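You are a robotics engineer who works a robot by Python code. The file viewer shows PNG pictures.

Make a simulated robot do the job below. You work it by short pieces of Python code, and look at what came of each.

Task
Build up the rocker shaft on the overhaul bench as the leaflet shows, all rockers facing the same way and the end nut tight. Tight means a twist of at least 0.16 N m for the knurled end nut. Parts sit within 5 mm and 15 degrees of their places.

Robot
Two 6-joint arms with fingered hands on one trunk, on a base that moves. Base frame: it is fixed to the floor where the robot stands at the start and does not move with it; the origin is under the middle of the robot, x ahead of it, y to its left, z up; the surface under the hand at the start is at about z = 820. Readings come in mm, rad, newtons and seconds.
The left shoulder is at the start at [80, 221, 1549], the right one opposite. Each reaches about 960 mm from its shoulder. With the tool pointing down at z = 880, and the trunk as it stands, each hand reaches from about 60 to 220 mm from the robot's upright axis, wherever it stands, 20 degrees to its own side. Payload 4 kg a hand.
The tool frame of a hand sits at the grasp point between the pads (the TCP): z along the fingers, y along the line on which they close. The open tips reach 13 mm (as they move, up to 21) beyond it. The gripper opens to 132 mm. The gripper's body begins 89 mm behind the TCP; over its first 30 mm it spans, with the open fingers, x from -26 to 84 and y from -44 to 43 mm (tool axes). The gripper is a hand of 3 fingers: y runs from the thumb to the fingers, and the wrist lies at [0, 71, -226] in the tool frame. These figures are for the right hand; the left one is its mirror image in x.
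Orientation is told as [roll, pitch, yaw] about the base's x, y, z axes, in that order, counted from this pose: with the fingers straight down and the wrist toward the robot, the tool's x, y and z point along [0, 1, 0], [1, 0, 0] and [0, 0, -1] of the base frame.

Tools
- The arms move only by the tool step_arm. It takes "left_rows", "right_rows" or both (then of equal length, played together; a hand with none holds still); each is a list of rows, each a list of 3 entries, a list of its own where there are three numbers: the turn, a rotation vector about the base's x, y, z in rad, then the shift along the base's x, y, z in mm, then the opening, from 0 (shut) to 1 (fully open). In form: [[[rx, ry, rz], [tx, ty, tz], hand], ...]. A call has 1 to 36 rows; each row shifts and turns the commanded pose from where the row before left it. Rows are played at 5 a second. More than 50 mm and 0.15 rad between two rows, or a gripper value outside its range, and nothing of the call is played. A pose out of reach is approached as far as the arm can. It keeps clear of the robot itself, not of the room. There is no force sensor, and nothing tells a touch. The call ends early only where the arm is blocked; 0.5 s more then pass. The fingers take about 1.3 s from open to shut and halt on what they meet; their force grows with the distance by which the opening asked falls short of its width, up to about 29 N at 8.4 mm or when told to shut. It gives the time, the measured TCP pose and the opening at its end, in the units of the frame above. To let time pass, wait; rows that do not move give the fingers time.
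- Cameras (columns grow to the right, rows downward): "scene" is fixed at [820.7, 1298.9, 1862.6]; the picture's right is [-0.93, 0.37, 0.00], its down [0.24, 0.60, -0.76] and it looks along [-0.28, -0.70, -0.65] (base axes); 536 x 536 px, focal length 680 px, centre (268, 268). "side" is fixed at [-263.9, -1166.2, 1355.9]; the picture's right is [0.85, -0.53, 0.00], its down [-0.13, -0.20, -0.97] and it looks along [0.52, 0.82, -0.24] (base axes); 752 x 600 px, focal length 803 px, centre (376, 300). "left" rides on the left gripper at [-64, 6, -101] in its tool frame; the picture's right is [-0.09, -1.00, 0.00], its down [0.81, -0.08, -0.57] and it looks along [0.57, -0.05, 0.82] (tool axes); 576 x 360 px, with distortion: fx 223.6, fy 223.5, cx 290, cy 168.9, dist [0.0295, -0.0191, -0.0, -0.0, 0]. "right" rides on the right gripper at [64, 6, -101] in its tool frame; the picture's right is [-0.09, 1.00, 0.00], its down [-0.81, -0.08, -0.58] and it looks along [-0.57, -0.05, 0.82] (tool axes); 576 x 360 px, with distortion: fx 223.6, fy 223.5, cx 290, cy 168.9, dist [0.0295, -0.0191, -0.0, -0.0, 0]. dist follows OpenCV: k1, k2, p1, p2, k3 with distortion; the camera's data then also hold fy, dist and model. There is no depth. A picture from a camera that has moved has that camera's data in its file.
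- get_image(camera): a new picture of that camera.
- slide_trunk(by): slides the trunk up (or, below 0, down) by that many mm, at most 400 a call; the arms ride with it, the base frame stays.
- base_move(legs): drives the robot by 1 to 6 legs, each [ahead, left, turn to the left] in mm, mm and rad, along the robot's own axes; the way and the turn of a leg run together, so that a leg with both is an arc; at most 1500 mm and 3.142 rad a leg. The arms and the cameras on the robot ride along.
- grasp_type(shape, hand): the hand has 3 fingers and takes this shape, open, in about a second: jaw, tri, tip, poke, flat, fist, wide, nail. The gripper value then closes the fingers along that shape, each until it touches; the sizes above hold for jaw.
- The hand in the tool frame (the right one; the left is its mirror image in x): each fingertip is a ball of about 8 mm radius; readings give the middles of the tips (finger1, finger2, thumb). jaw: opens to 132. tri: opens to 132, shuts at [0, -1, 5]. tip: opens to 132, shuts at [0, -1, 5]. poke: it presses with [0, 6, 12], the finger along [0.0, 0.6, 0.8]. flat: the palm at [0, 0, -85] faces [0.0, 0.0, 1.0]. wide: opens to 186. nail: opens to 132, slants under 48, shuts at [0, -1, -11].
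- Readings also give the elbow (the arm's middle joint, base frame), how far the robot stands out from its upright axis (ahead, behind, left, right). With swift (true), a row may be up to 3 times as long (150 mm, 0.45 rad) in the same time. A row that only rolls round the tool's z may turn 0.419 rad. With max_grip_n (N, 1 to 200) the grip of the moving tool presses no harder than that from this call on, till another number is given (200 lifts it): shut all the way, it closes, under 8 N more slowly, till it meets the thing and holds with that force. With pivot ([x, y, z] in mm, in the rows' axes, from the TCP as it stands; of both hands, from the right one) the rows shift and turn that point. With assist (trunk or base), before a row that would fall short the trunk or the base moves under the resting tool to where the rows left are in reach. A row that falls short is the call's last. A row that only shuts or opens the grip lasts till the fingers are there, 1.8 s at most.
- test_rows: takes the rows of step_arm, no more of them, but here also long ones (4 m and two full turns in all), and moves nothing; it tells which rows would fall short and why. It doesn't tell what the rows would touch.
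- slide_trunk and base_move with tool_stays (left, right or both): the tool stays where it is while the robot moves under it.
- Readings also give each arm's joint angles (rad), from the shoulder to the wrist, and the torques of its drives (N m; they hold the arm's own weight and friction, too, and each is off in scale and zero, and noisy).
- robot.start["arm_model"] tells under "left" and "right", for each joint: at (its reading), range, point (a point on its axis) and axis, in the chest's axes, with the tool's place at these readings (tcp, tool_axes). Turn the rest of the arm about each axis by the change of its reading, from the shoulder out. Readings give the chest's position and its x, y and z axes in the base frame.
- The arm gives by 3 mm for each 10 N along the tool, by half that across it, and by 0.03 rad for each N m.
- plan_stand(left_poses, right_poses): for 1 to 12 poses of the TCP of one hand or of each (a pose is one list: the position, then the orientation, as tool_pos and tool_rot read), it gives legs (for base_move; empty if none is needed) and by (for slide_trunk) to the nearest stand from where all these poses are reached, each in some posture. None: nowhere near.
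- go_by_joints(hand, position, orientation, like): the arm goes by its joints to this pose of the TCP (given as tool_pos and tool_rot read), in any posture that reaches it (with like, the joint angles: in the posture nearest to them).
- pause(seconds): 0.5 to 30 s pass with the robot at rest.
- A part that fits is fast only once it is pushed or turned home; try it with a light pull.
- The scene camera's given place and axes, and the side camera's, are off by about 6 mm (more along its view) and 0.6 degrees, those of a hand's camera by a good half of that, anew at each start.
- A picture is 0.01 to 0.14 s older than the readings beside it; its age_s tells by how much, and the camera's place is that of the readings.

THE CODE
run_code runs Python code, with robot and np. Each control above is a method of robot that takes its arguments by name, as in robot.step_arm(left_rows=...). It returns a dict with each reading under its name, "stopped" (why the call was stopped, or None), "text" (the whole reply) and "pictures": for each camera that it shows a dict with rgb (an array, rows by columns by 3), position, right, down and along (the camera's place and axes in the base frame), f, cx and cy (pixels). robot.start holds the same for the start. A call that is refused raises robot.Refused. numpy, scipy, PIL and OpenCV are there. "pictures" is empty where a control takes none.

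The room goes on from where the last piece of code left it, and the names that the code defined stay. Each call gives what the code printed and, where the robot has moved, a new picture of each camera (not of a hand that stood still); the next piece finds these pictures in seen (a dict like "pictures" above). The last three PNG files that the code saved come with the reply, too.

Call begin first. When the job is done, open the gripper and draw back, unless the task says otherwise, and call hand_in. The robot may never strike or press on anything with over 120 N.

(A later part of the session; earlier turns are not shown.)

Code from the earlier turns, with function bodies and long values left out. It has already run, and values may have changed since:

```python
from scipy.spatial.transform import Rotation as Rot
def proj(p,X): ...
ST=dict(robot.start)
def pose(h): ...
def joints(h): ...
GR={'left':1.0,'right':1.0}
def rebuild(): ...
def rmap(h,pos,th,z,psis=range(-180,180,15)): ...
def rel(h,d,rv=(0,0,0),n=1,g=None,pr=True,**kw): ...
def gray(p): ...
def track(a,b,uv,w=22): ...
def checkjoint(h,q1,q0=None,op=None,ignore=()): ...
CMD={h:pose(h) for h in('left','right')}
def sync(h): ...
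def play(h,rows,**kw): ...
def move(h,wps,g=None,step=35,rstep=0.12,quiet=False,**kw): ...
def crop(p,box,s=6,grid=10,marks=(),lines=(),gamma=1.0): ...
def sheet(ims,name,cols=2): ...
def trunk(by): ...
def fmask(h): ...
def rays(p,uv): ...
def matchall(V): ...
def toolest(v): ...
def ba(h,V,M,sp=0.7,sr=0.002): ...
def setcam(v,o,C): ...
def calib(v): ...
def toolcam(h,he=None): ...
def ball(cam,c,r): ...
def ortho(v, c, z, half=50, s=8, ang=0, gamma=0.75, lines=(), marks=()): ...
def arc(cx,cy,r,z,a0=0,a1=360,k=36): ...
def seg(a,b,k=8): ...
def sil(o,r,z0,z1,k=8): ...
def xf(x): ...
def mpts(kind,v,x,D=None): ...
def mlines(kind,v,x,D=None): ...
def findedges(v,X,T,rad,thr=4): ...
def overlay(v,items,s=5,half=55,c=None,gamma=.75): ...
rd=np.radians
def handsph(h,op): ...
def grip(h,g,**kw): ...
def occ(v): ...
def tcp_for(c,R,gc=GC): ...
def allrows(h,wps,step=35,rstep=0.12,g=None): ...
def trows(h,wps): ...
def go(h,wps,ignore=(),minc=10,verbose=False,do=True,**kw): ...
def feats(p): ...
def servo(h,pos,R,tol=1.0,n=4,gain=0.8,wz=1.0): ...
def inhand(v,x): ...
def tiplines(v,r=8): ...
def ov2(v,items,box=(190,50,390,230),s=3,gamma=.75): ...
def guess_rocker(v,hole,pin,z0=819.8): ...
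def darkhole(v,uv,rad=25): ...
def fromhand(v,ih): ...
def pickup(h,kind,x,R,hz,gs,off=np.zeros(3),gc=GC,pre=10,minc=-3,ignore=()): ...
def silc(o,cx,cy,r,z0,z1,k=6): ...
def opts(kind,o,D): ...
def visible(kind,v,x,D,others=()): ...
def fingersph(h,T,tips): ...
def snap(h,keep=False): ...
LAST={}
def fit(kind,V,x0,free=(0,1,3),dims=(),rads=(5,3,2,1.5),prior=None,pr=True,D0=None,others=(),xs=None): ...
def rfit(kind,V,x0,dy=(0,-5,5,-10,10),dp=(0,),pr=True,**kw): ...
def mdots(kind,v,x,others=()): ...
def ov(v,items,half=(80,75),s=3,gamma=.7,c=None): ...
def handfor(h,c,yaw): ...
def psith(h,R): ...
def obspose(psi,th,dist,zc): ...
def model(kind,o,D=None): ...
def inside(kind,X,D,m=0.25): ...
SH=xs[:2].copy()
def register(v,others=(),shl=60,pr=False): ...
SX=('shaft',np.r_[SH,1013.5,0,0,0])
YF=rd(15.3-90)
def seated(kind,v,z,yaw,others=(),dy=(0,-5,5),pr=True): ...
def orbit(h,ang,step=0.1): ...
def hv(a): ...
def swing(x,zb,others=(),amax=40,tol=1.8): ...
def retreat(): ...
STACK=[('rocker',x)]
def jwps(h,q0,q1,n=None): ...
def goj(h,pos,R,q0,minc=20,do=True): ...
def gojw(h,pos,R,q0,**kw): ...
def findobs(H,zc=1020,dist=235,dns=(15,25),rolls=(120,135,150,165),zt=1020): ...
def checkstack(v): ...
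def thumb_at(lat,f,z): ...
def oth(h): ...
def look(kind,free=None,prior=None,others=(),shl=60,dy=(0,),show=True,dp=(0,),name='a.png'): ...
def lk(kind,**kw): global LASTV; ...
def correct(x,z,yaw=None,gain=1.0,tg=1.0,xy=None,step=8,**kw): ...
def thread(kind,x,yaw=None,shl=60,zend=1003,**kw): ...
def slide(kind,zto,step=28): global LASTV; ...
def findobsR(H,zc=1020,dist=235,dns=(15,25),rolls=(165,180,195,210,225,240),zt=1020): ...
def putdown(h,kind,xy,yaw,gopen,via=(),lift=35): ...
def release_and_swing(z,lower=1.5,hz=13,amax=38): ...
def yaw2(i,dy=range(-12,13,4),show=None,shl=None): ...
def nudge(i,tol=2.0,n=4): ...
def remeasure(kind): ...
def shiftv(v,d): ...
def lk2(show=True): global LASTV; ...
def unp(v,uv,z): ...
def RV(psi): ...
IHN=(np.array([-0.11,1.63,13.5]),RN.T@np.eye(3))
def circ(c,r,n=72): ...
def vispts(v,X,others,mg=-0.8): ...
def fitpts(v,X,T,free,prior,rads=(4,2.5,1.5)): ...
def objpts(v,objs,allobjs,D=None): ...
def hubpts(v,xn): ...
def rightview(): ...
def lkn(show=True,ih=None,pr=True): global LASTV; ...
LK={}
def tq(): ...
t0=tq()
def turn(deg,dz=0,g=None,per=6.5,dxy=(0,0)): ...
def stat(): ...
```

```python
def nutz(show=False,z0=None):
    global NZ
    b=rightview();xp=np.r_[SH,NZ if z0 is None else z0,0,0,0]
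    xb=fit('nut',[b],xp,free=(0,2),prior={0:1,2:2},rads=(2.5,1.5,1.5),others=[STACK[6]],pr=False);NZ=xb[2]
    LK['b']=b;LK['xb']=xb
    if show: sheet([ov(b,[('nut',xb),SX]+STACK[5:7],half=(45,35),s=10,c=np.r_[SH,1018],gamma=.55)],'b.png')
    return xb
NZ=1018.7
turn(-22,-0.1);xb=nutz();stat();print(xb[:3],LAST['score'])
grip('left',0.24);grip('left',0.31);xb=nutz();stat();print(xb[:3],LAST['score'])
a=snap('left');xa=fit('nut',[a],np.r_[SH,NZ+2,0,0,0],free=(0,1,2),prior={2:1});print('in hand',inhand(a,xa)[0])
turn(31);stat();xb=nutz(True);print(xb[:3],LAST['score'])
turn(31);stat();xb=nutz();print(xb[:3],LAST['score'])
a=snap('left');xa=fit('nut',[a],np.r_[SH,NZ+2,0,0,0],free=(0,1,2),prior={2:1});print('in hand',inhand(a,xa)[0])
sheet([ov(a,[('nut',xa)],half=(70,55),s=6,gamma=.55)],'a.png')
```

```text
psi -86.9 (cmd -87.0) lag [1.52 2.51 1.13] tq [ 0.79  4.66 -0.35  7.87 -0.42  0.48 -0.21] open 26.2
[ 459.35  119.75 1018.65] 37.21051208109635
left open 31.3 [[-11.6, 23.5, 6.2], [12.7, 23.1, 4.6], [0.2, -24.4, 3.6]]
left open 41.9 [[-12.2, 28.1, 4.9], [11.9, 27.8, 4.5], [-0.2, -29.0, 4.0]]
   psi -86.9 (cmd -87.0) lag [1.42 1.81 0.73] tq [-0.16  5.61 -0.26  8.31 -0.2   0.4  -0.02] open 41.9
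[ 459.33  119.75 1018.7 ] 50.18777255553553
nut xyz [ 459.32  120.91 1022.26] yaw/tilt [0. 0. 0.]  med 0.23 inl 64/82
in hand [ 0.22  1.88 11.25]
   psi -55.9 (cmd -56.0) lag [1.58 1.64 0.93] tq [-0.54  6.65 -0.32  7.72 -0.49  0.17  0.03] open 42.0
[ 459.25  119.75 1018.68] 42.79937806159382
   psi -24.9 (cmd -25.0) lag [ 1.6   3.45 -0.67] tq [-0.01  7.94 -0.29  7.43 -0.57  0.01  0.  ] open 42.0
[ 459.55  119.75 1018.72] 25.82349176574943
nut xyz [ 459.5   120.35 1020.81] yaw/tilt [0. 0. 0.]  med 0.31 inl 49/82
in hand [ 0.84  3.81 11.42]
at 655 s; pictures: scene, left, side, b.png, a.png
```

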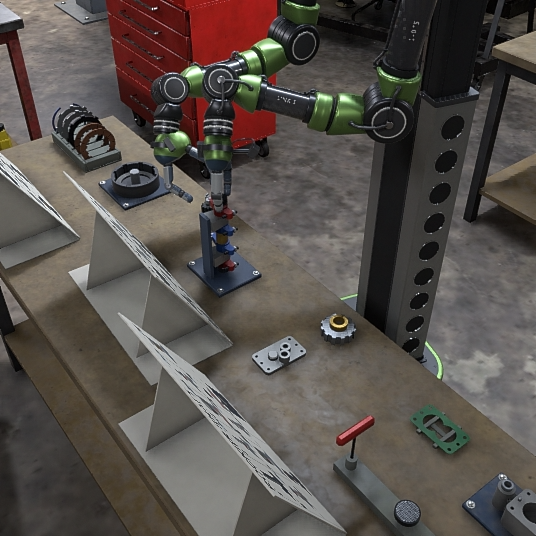

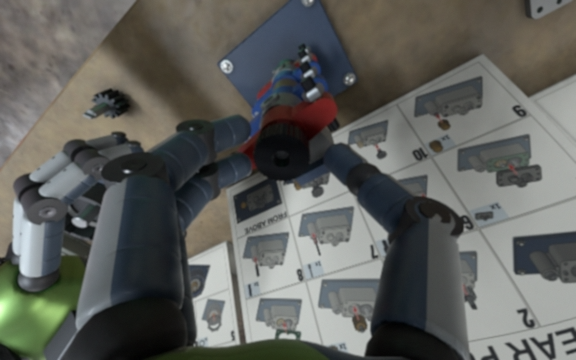

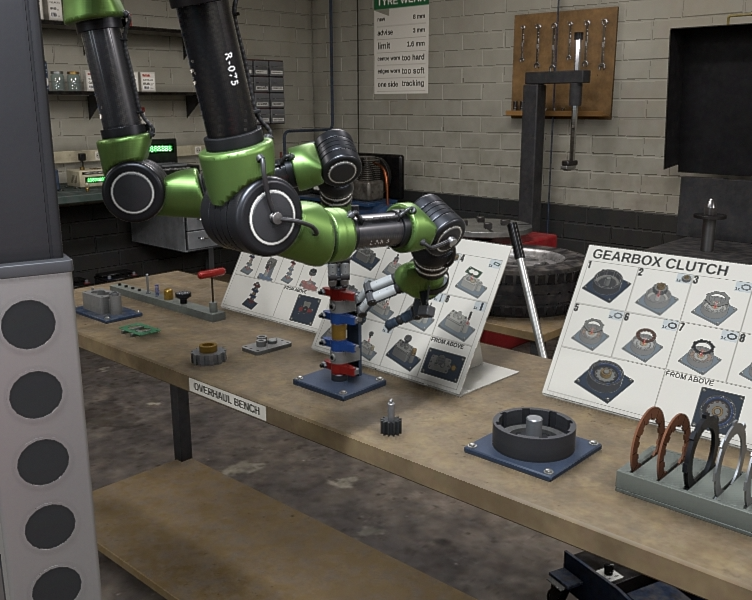

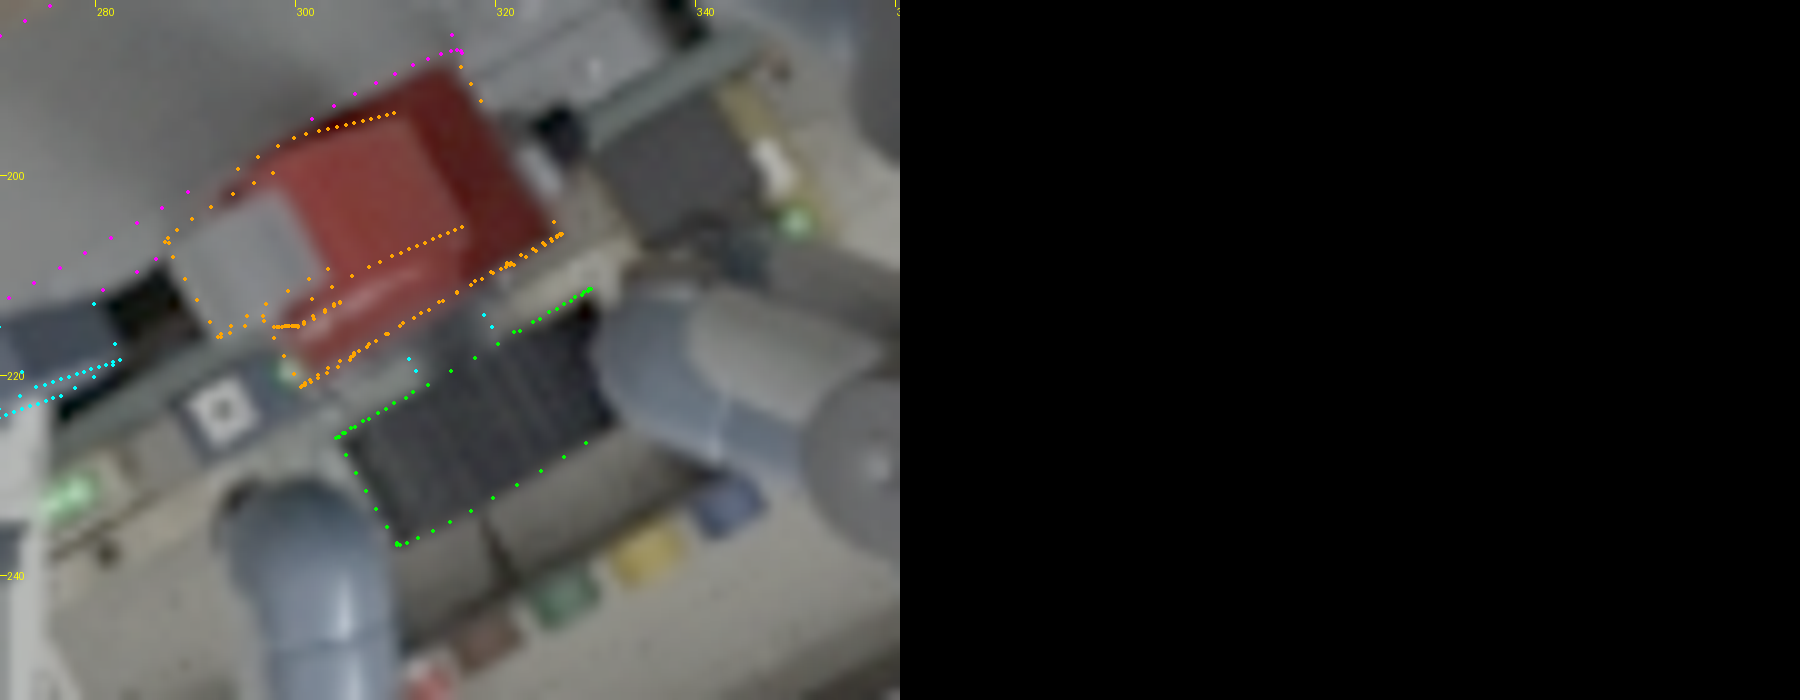

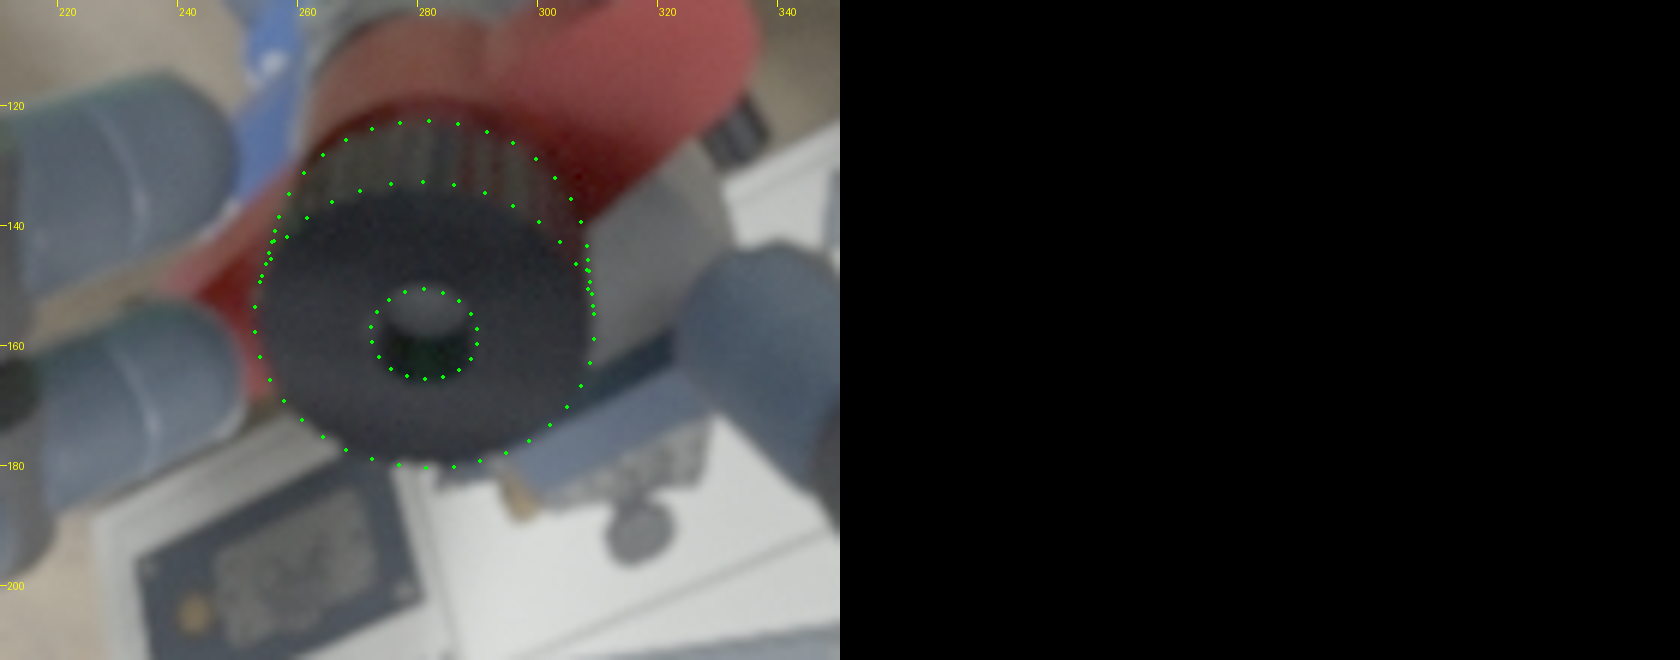

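```python
TOT=62;LOG=[]
def psi_cmd(): return psith('left',CMD['left'][1])[0]
def inh():
    a=snap('left');xa=fit('nut',[a],np.r_[SH,NZ+2.5,0,0,0],free=(0,1,2),prior={2:1},pr=False);LK['a']=a;LK['xa']=xa;return inhand(a,xa)[0],a
def stroke(gq=0.185,push=1.5,p0=-26,p1=-88,hz=11.8,pr=True):
    global TOT
    turn(p0+4-psi_cmd(),per=7.5);turn(-4)
    c,a=inh();e=a['T'][1]@(c-np.array([-0.1,1.7,hz]))
    if np.linalg.norm(e[:2])>1.5 or abs(e[2])>1.0:
        assert np.linalg.norm(e)<6
        rel('left',e*[.5,.5,.7],pr=False);c,a=inh()
    play('left',[[[0,0,0],[0,0,0],0.24],[[0,0,0],[0,0,0],gq]])
    t_a=tq()
    if push: play('left',[[[0,0,0],[0,0,-push],gq]])
    turn(p1-p0,-0.2);TOT+=p0-p1
    t_b=tq();lag=pose('left')[0]-CMD['left'][0];op=ST['left_opening'];ps=psith('left',pose('left')[1])[0]
    play('left',[[[0,0,0],[0,0,push],gq],[[0,0,0],[0,0,0],0.31]])
    xb=nutz();LOG.append((TOT,xb[2],t_b[6]))
    if pr: print('tot %d z %.2f dx %.2f'%(TOT,xb[2],xb[0]-SH[0]),'in hand',c,'tq end',t_b[[3,5,6]],'lag',lag,'psi %.1f'%ps,'open',op)
for i in range(3): stroke()
nutz(True)
```

```text
tot 124 z 1018.41 dx -0.11 in hand [ 0.7   2.92 11.14] tq end [8.5  0.28 0.04] lag [1.52 1.84 1.73] psi -88.2 open 26.3
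tot 186 z 1018.18 dx -0.07 in hand [ 0.37  1.93 12.16] tq end [6.89 0.23 0.07] lag [2.27 2.66 2.66] psi -88.2 open 28.3
tot 248 z 1017.98 dx -0.08 in hand [ 0.14  2.32 12.53] tq end [6.39 0.25 0.2 ] lag [0.67 2.16 2.86] psi -88.1 open 28.5
at 682 s; pictures: scene, left, side, b.png
```

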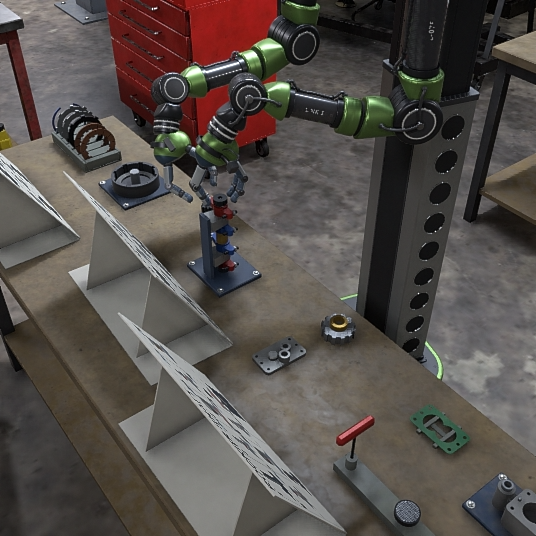

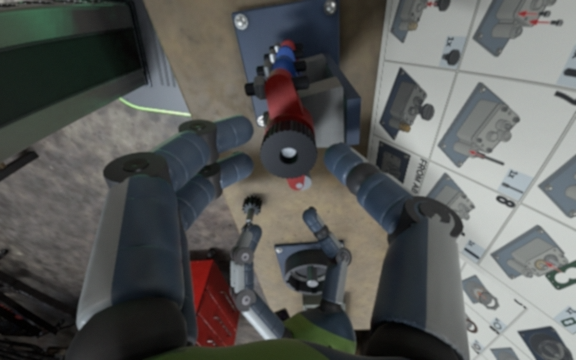

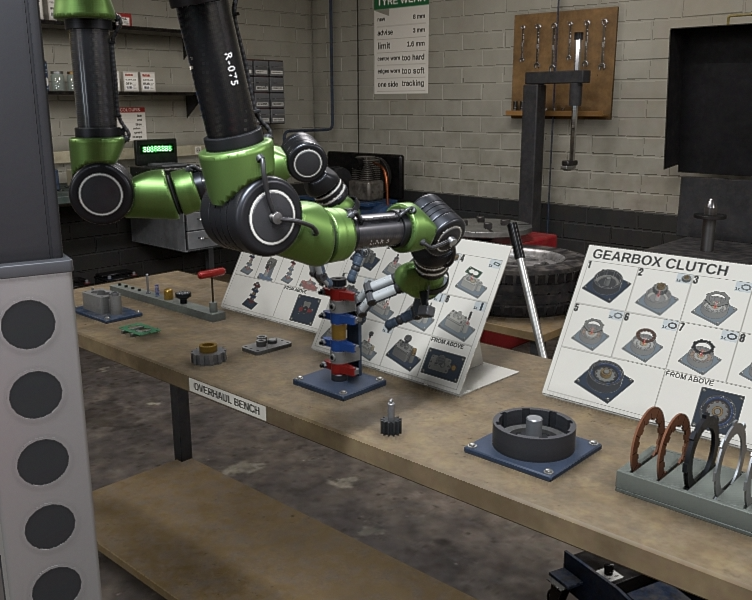

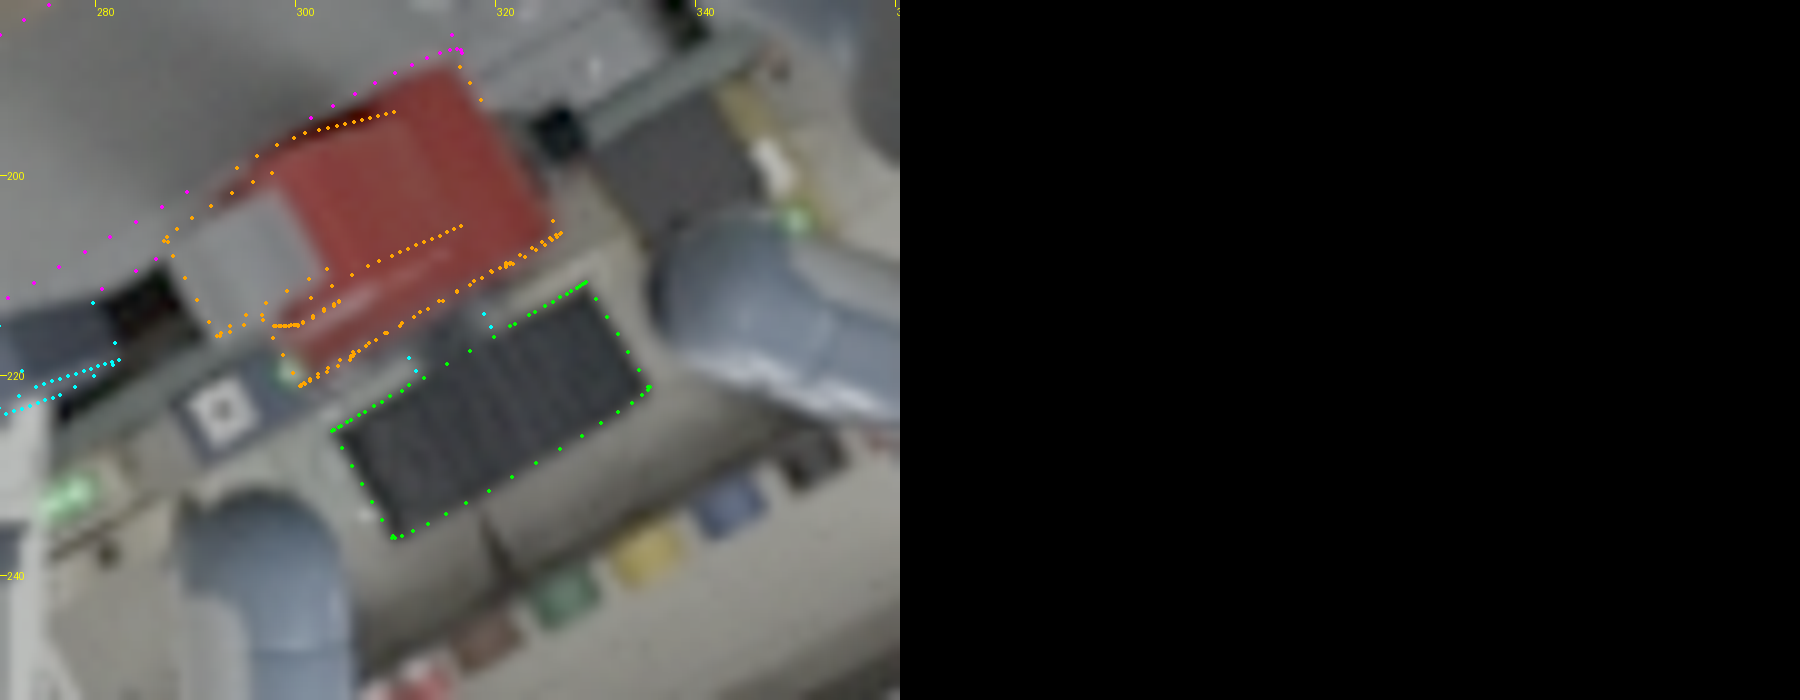

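```python
for i in range(8):
    z0=NZ;stroke(push=0)
    if z0-NZ<0.08: print('no progress');break
nutz(True)
```

```text
tot 310 z 1017.77 dx 0.03 in hand [ 0.67  0.87 12.63] tq end [9.11 0.8  0.34] lag [2.07 3.26 1.96] psi -88.2 open 27.1
tot 372 z 1017.57 dx -0.11 in hand [ 0.58  1.03 11.77] tq end [9.   0.49 0.11] lag [0.17 3.16 0.76] psi -88.0 open 28.2
tot 434 z 1017.31 dx -0.10 in hand [ 0.63  0.85 12.45] tq end [9.23 0.72 0.34] lag [2.77 2.56 1.96] psi -88.0 open 27.9
tot 496 z 1017.10 dx -0.12 in hand [ 0.37  0.6  12.79] tq end [8.95 0.73 0.19] lag [1.27 1.71 1.66] psi -88.3 open 27.2
tot 558 z 1016.93 dx -0.10 in hand [ 0.41  1.   12.73] tq end [9.74 0.77 0.28] lag [0.87 1.91 2.06] psi -88.0 open 28.4
tot 620 z 1016.69 dx -0.07 in hand [-0.31  1.31 11.25] tq end [8.17 0.36 0.07] lag [1.9  0.38 1.46] psi -88.1 open 26.7
tot 682 z 1016.44 dx -0.09 in hand [ 0.39  0.68 12.02] tq end [8.51 0.19 0.22] lag [0.9  1.68 2.56] psi -88.1 open 27.8
tot 744 z 1016.14 dx -0.14 in hand [ 0.05  0.58 10.86] tq end [ 9.21 -0.01 -0.01] lag [-0.02  0.81  3.42] psi -88.5 open 26.4
at 751 s; pictures: scene, side, b.png
```

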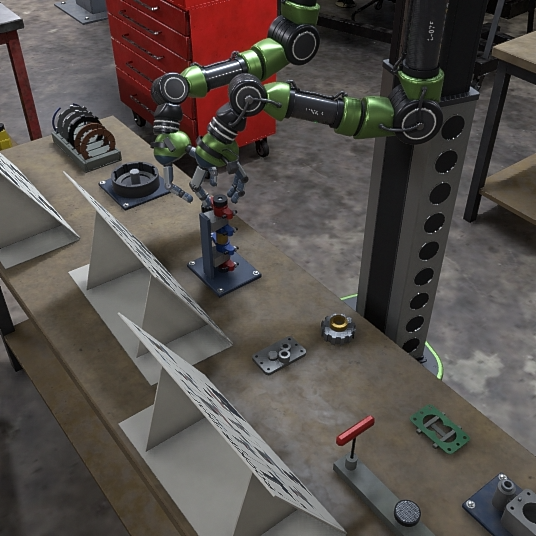

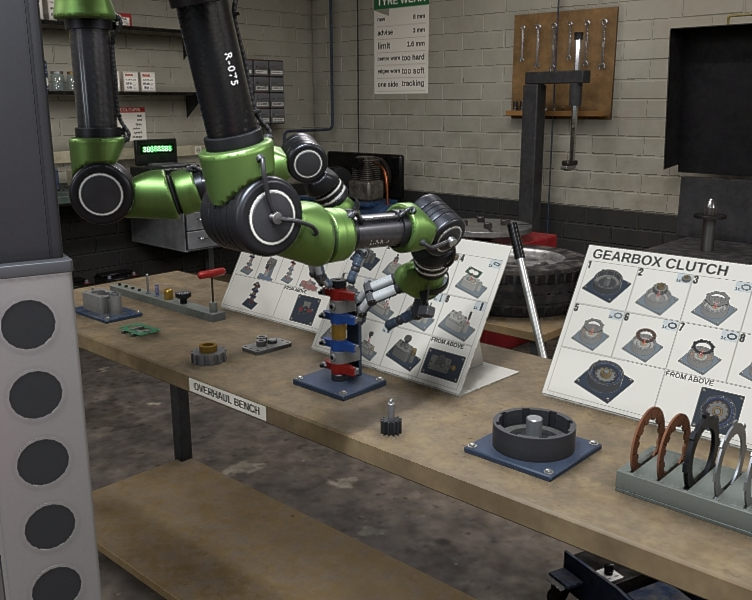

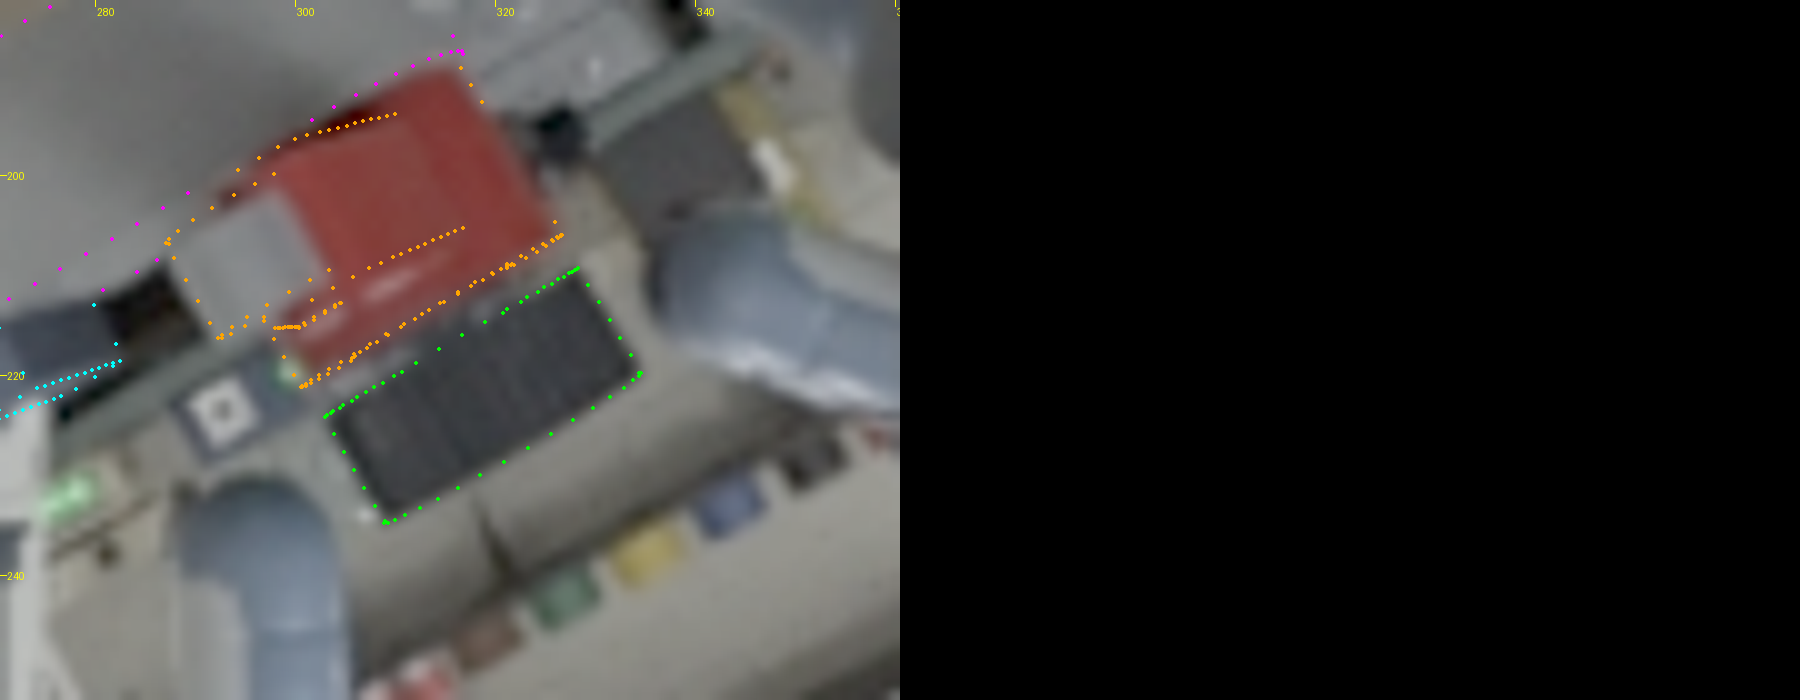

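```python
def topyaw():
    a=snap('left');shiftv(a,np.array([0,0,-2.0]));xn_=np.r_[SH,NZ,0,0,0]
    x1=fit('nut',[a],xn_,free=(0,1),pr=False);shiftv(a,np.r_[SH-x1[:2],0])
    x=fit('rocker',[a],STACK[6][1],free=(3,),others=[('nut',xn_)],rads=(4,2.5,1.5),pr=False);LK['a']=a;LK['xr']=x
    return np.degrees(x[3]-YF)
for i in range(7):
    z0=NZ;stroke(push=0,hz=12.8);ty=topyaw();print('      top rocker yaw err %.1f'%ty)
    if z0-NZ<0.08 or abs(ty)>3: print('no progress or rocker moved');break
nutz(True)
sheet([ov(LK['a'],[('rocker',LK['xr']),('nut',np.r_[SH,NZ,0,0,0])],half=(70,75),s=5,gamma=.55)],'a.png')
```

```text
tot 806 z 1015.73 dx -0.06 in hand [-0.59  1.79 12.05] tq end [7.39 0.15 0.05] lag [1.28 0.11 2.62] psi -88.1 open 27.2
      top rocker yaw err 0.9
tot 868 z 1015.42 dx -0.17 in hand [ 0.62  1.12 12.96] tq end [8.14 0.24 0.28] lag [0.39 1.41 2.58] psi -88.5 open 27.1
      top rocker yaw err 0.6
tot 930 z 1015.19 dx -0.06 in hand [ 0.2   1.08 13.35] tq end [7.49 0.72 0.42] lag [0.53 0.49 2.78] psi -88.6 open 27.8
      top rocker yaw err 0.8
tot 992 z 1014.92 dx 0.01 in hand [ 0.14  1.14 12.01] tq end [8.91 0.59 0.32] lag [-0.27  0.49  2.98] psi -88.6 open 27.7
      top rocker yaw err 1.0
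tot 1054 z 1014.80 dx -0.08 in hand [ 0.12  0.36 12.3 ] tq end [9.91 0.98 0.34] lag [-1.07  0.69  3.48] psi -88.4 open 28.2
      top rocker yaw err 0.9
tot 1116 z 1014.59 dx -0.07 in hand [-1.    0.63 12.39] tq end [ 8.41  0.05 -0.34] lag [ 0.53 -2.81  4.78] psi -88.5 open 27.1
      top rocker yaw err 0.6
tot 1178 z 1014.54 dx -0.08 in hand [-0.17  1.38 12.1 ] tq end [ 8.03 -0.14 -0.49] lag [-0.32 -2.05  3.68] psi -88.2 open 27.7
      top rocker yaw err 0.7
no progress or rocker moved
at 812 s; pictures: scene, side, b.png, a.png
```

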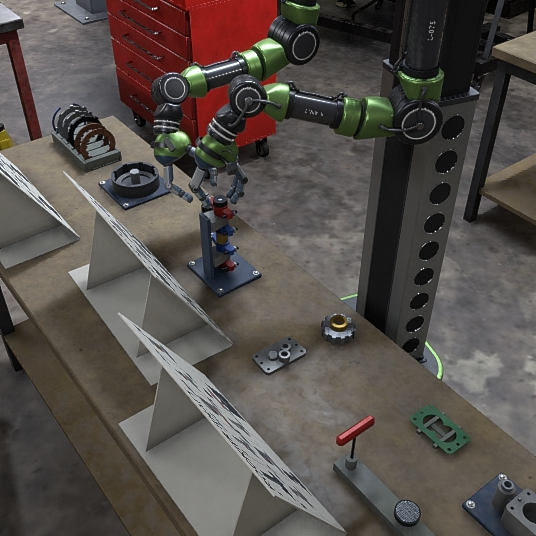

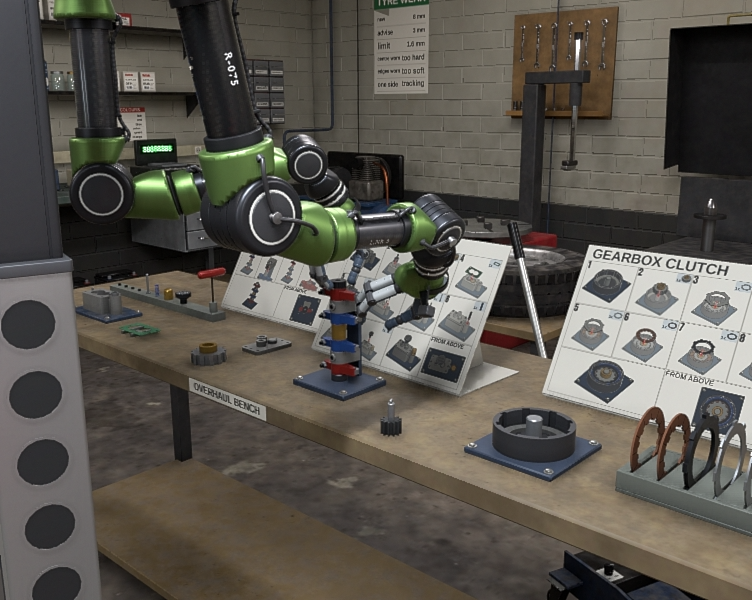

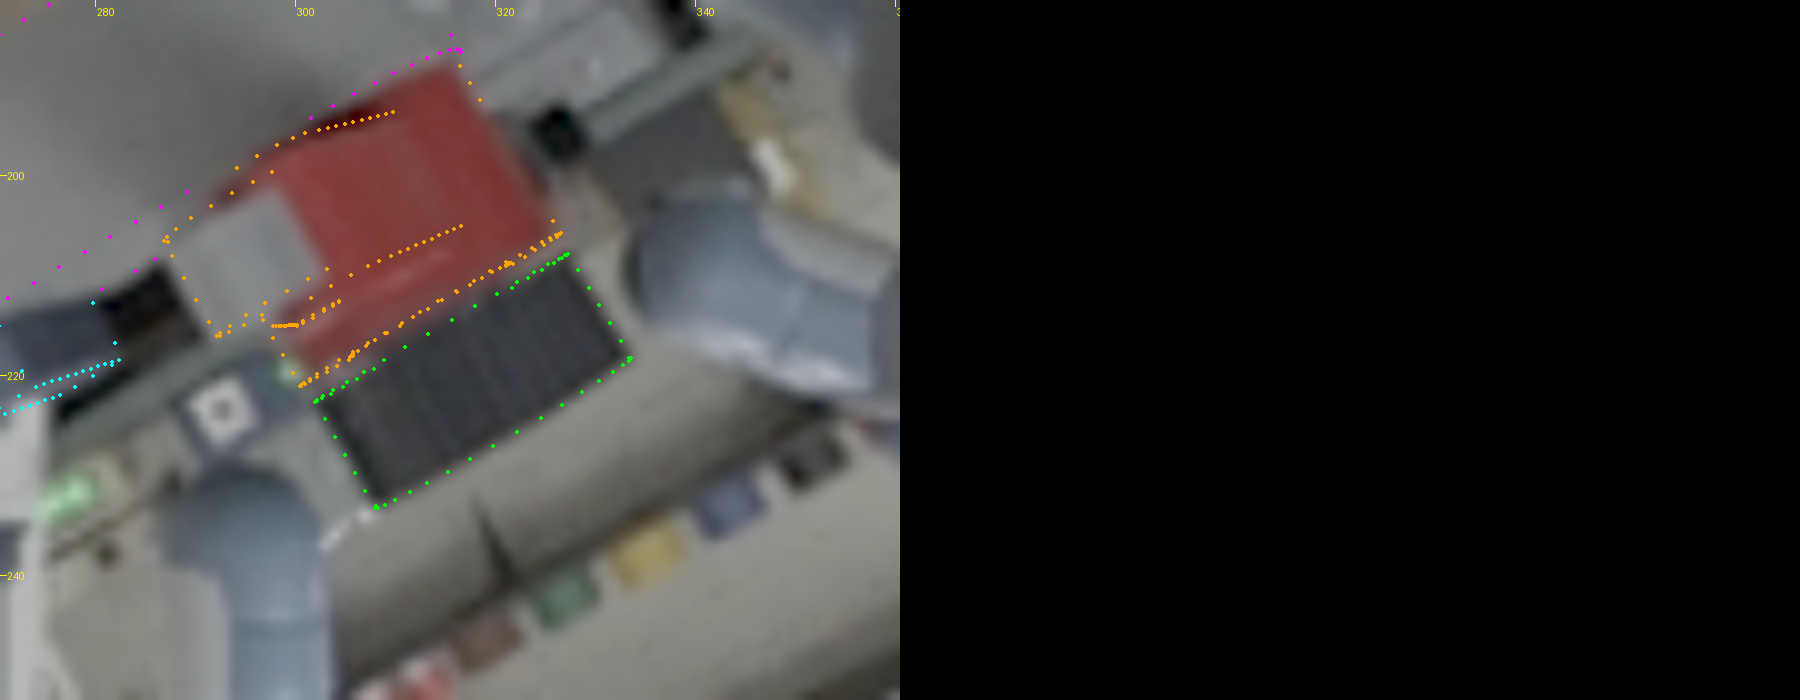

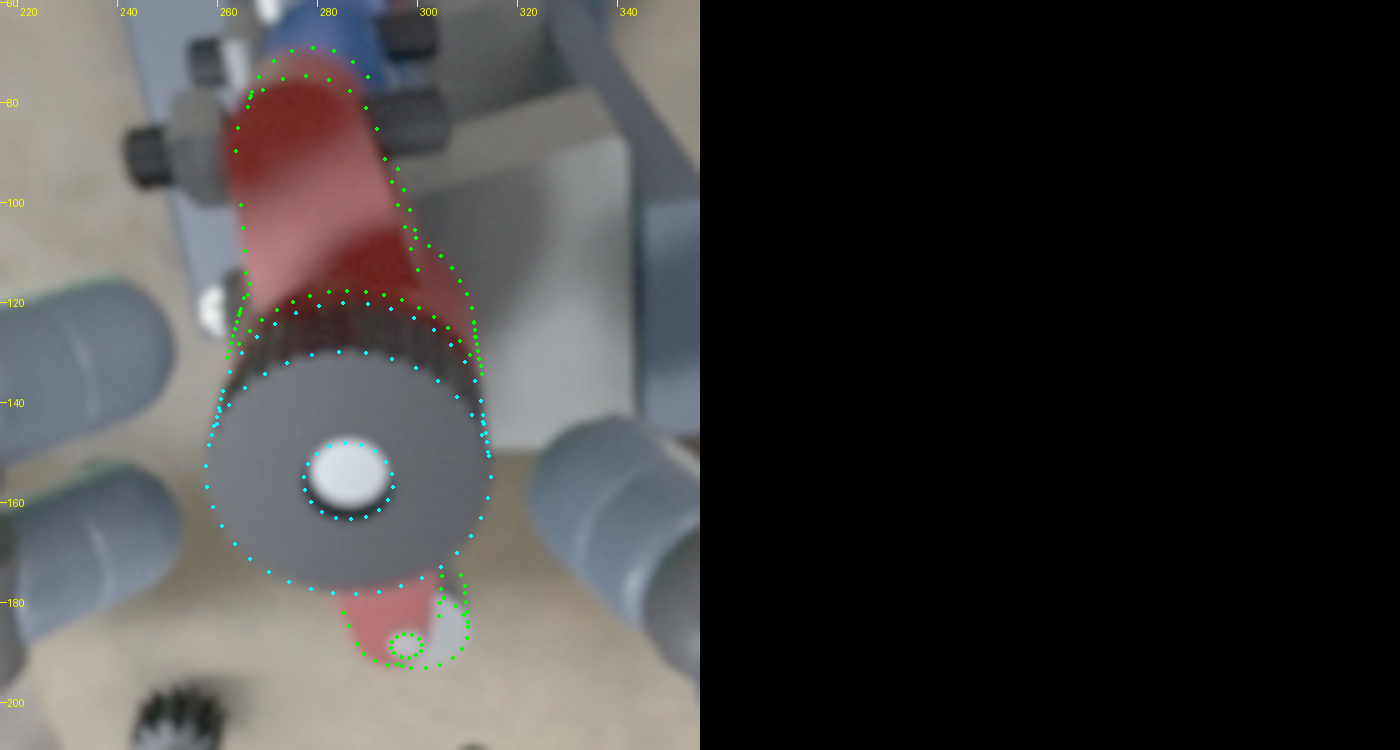

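```python
from scipy.ndimage import map_coordinates,gaussian_filter1d
from PIL import Image,ImageDraw
def knurl(v,c,half=48,r=15.6):
    az0=np.arctan2(*(v['position'][:2]-c[:2])[::-1]);az=az0+rd(np.arange(-half,half+.01,.5));im=v['rgb'].astype(float).mean(2);P=[]
    for h in np.arange(2.5,10.1,.75):
        uv=proj(v,np.c_[c[0]+r*np.cos(az),c[1]+r*np.sin(az),0*az+c[2]+h]);P.append(map_coordinates(im,[uv[:,1],uv[:,0]],order=3))
    P=np.array(P);p=P.mean(0);p=(p-gaussian_filter1d(p,12))/gaussian_filter1d(p,12);return az,p,P
def spec(az,p,Ns=range(16,72)):
    w=np.hanning(len(p));return {N:(p*w*np.exp(-1j*N*az)).sum()/w.sum()*2 for N in Ns}
a=snap('left');xa=fit('nut',[a],np.r_[SH,NZ+2.5,0,0,0],free=(0,1,2),prior={2:1})
b=rightview()
for v,c in((a,xa[:3]),(b,np.r_[SH,NZ])):
    az,p,P=knurl(v,c);S=spec(az,p);top=sorted(S,key=lambda N:-abs(S[N]))[:6];print([(N,round(abs(S[N]),3)) for N in top])
    im=np.clip((P/P.mean()-1)*3*128+128,0,255).astype(np.uint8);Image.fromarray(im).resize((len(az)*5,120)).save('k%s.png'%v['h'])
```

```text
nut xyz [ 459.78  120.15 1017.31] yaw/tilt [0. 0. 0.]  med 0.36 inl 60/82
[(34, np.float64(0.059)), (35, np.float64(0.059)), (21, np.float64(0.053)), (22, np.float64(0.052)), (33, np.float64(0.052)), (20, np.float64(0.051))]
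[(31, np.float64(0.051)), (32, np.float64(0.051)), (30, np.float64(0.048)), (33, np.float64(0.046)), (29, np.float64(0.04)), (34, np.float64(0.037))]
at 812 s; pictures: kleft.png, kright.png
```

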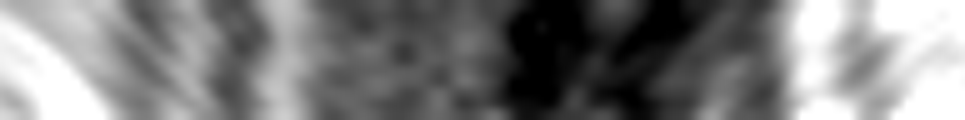

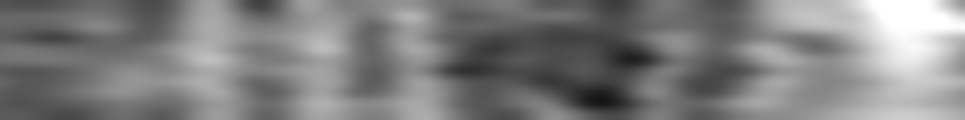

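```python
AM=robot.start['arm_model']['left']
def wrist_axes(q):
    T=np.eye(3);off=np.zeros(3);ax=[];pt=[]
    for i in range(7):
        a=np.array(AM['axis'][i]);p=np.array(AM['point'][i]);ax.append(T@a);pt.append(T@p+off)
        if np.linalg.norm(a)>.5:
            Ri=Rot.from_rotvec(ax[-1]/np.linalg.norm(ax[-1])*(q[i]-AM['at'][i])).as_matrix();off=Ri@(off-pt[-1])+pt[-1];T=Ri@T
    return np.array(ax),np.array(pt),T@np.array(AM['tcp'])+off
def twist(dt,q):
    ax,pt,tcp=wrist_axes(q);M=np.linalg.solve(ax[4:7],dt[4:7]);r=tcp+[0,0,-6]-pt[5];r/=np.linalg.norm(r)
    return (M@r)/r[2]      # about +z (counter-clockwise positive), as the hand applies it
def centre(hz=12.8,p0=-26):
    turn(p0+4-psi_cmd(),per=7.5);turn(-4)
    for i in range(3):
        c,a=inh();e=a['T'][1]@(c-np.array([-0.1,1.5,hz]))
        if np.linalg.norm(e[:2])<1.0 and abs(e[2])<0.8 or i==2: break
        assert np.linalg.norm(e)<6
        rel('left',e*.6,pr=False)
    return c
STEPS=[-10.33]*6
def sweep(dz=0):
    L=[]
    for s in STEPS: turn(s,dz/6);L.append((psith('left',pose('left')[1])[0]-psi_cmd(),tq(),joints('left'),np.array(ST['left_fingertips']),ST['left_opening']))
    return L
print(centre());F1=sweep()
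print(centre());F2=sweep()
print('free vs free',[round(twist(u[1]-w[1],u[2]),2) for u,w in zip(F1,F2)])
BASE=[(u[1]+w[1])/2 for u,w in zip(F1,F2)]
def stroke2(gq=0.185,hz=12.8):
    global TOT
    c=centre(hz);play('left',[[[0,0,0],[0,0,0],0.24],[[0,0,0],[0,0,0],gq]])
    L=sweep(-0.2);TOT+=62
    play('left',[[[0,0,0],[0,0,0],0.25],[[0,0,0],[0,0,0],0.31]])
    xb=nutz();tw=[twist(u[1]-w,u[2]) for u,w in zip(L,BASE)];LOG.append((TOT,xb[2],tw))
    print('tot %d z %.2f'%(TOT,xb[2]),'in hand',c,'twist',np.round(tw,2),'psi lag',np.round([u[0] for u in L],1),'open',L[-1][4],'top yaw %.1f'%topyaw())
    return L
print('free psi lag',np.round([u[0] for u in F1],1),np.round([u[0] for u in F2],1),'z',nutz()[2])
L=stroke2();L=stroke2()
```

```text
[ 0.39  0.38 13.47]
[-0.57  1.23 12.22]
free vs free [np.float64(0.02), np.float64(0.0), np.float64(0.03), np.float64(0.11), np.float64(0.03), np.float64(-0.02)]
free psi lag [-0.5 -0.4 -0.4 -0.6 -0.5 -0.6] [-0.6 -0.6 -0.8 -0.5 -0.5 -0.8] z 1014.528849455081
tot 1240 z 1014.56 in hand [-0.5   2.12 12.99] twist [-0.16 -0.26 -0.23 -0.21 -0.2  -0.17] psi lag [-0.4 -0.3 -0.3 -0.4 -0.6 -0.3] open 26.5 top yaw 0.8
tot 1302 z 1014.57 in hand [-0.53  0.75 13.13] twist [-0.23 -0.31 -0.12 -0.22 -0.18 -0.16] psi lag [-0.5 -0.1 -0.4 -0.5 -0.3 -0.6] open 27.0 top yaw 0.9
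at 856 s; pictures: scene, side
```

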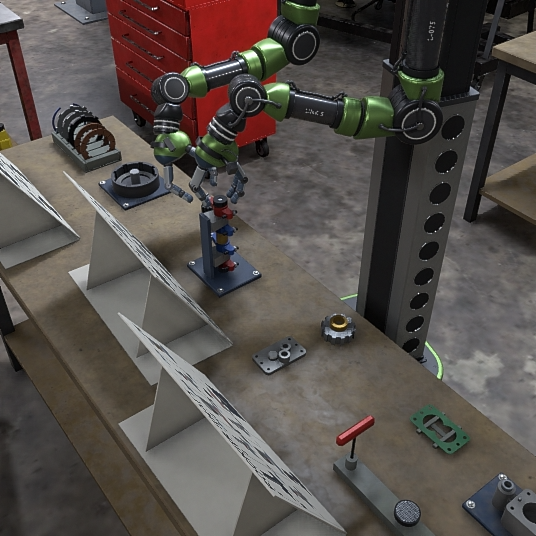

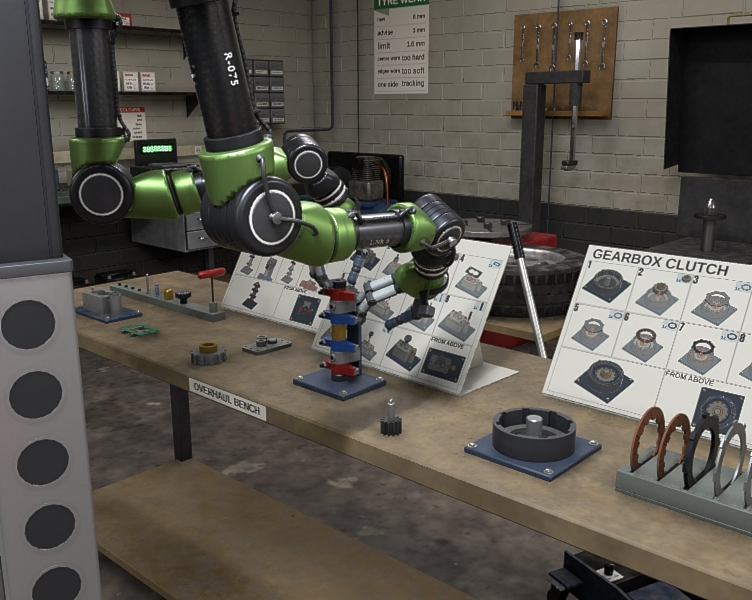

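```python
L=stroke2(gq=0.16,hz=12.3)
print([u[3].round(1).tolist() for u in L[-1:]])
L=stroke2(gq=0.135,hz=12.3)
print([u[3].round(1).tolist() for u in L[-1:]])
nutz(True)
sheet([ov(LK['a'],[('rocker',LK['xr']),('nut',np.r_[SH,NZ,0,0,0])],half=(70,75),s=5,gamma=.55)],'a.png')
```

```text
tot 1364 z 1014.57 in hand [-0.23  0.91 13.01] twist [-0.35 -0.41 -0.38 -0.42 -0.39 -0.45] psi lag [-0.2 -0.4 -0.3 -0.5 -0.4 -0.1] open 26.5 top yaw 0.6
[[[-11.8, 22.3, 4.9], [11.7, 13.9, 3.5], [0.5, -20.3, 2.5]]]
tot 1426 z 1014.43 in hand [-0.44  2.14 12.11] twist [-0.45 -0.44 -0.45 -0.52 -0.41 -0.57] psi lag [-0.2 -0.4 -0.4 -0.  -0.5 -0.7] open 24.9 top yaw 0.9
[[[-12.2, 23.4, 4.9], [12.0, 9.3, 1.9], [1.0, -17.7, 1.6]]]
at 880 s; pictures: scene, side, b.png, a.png
```

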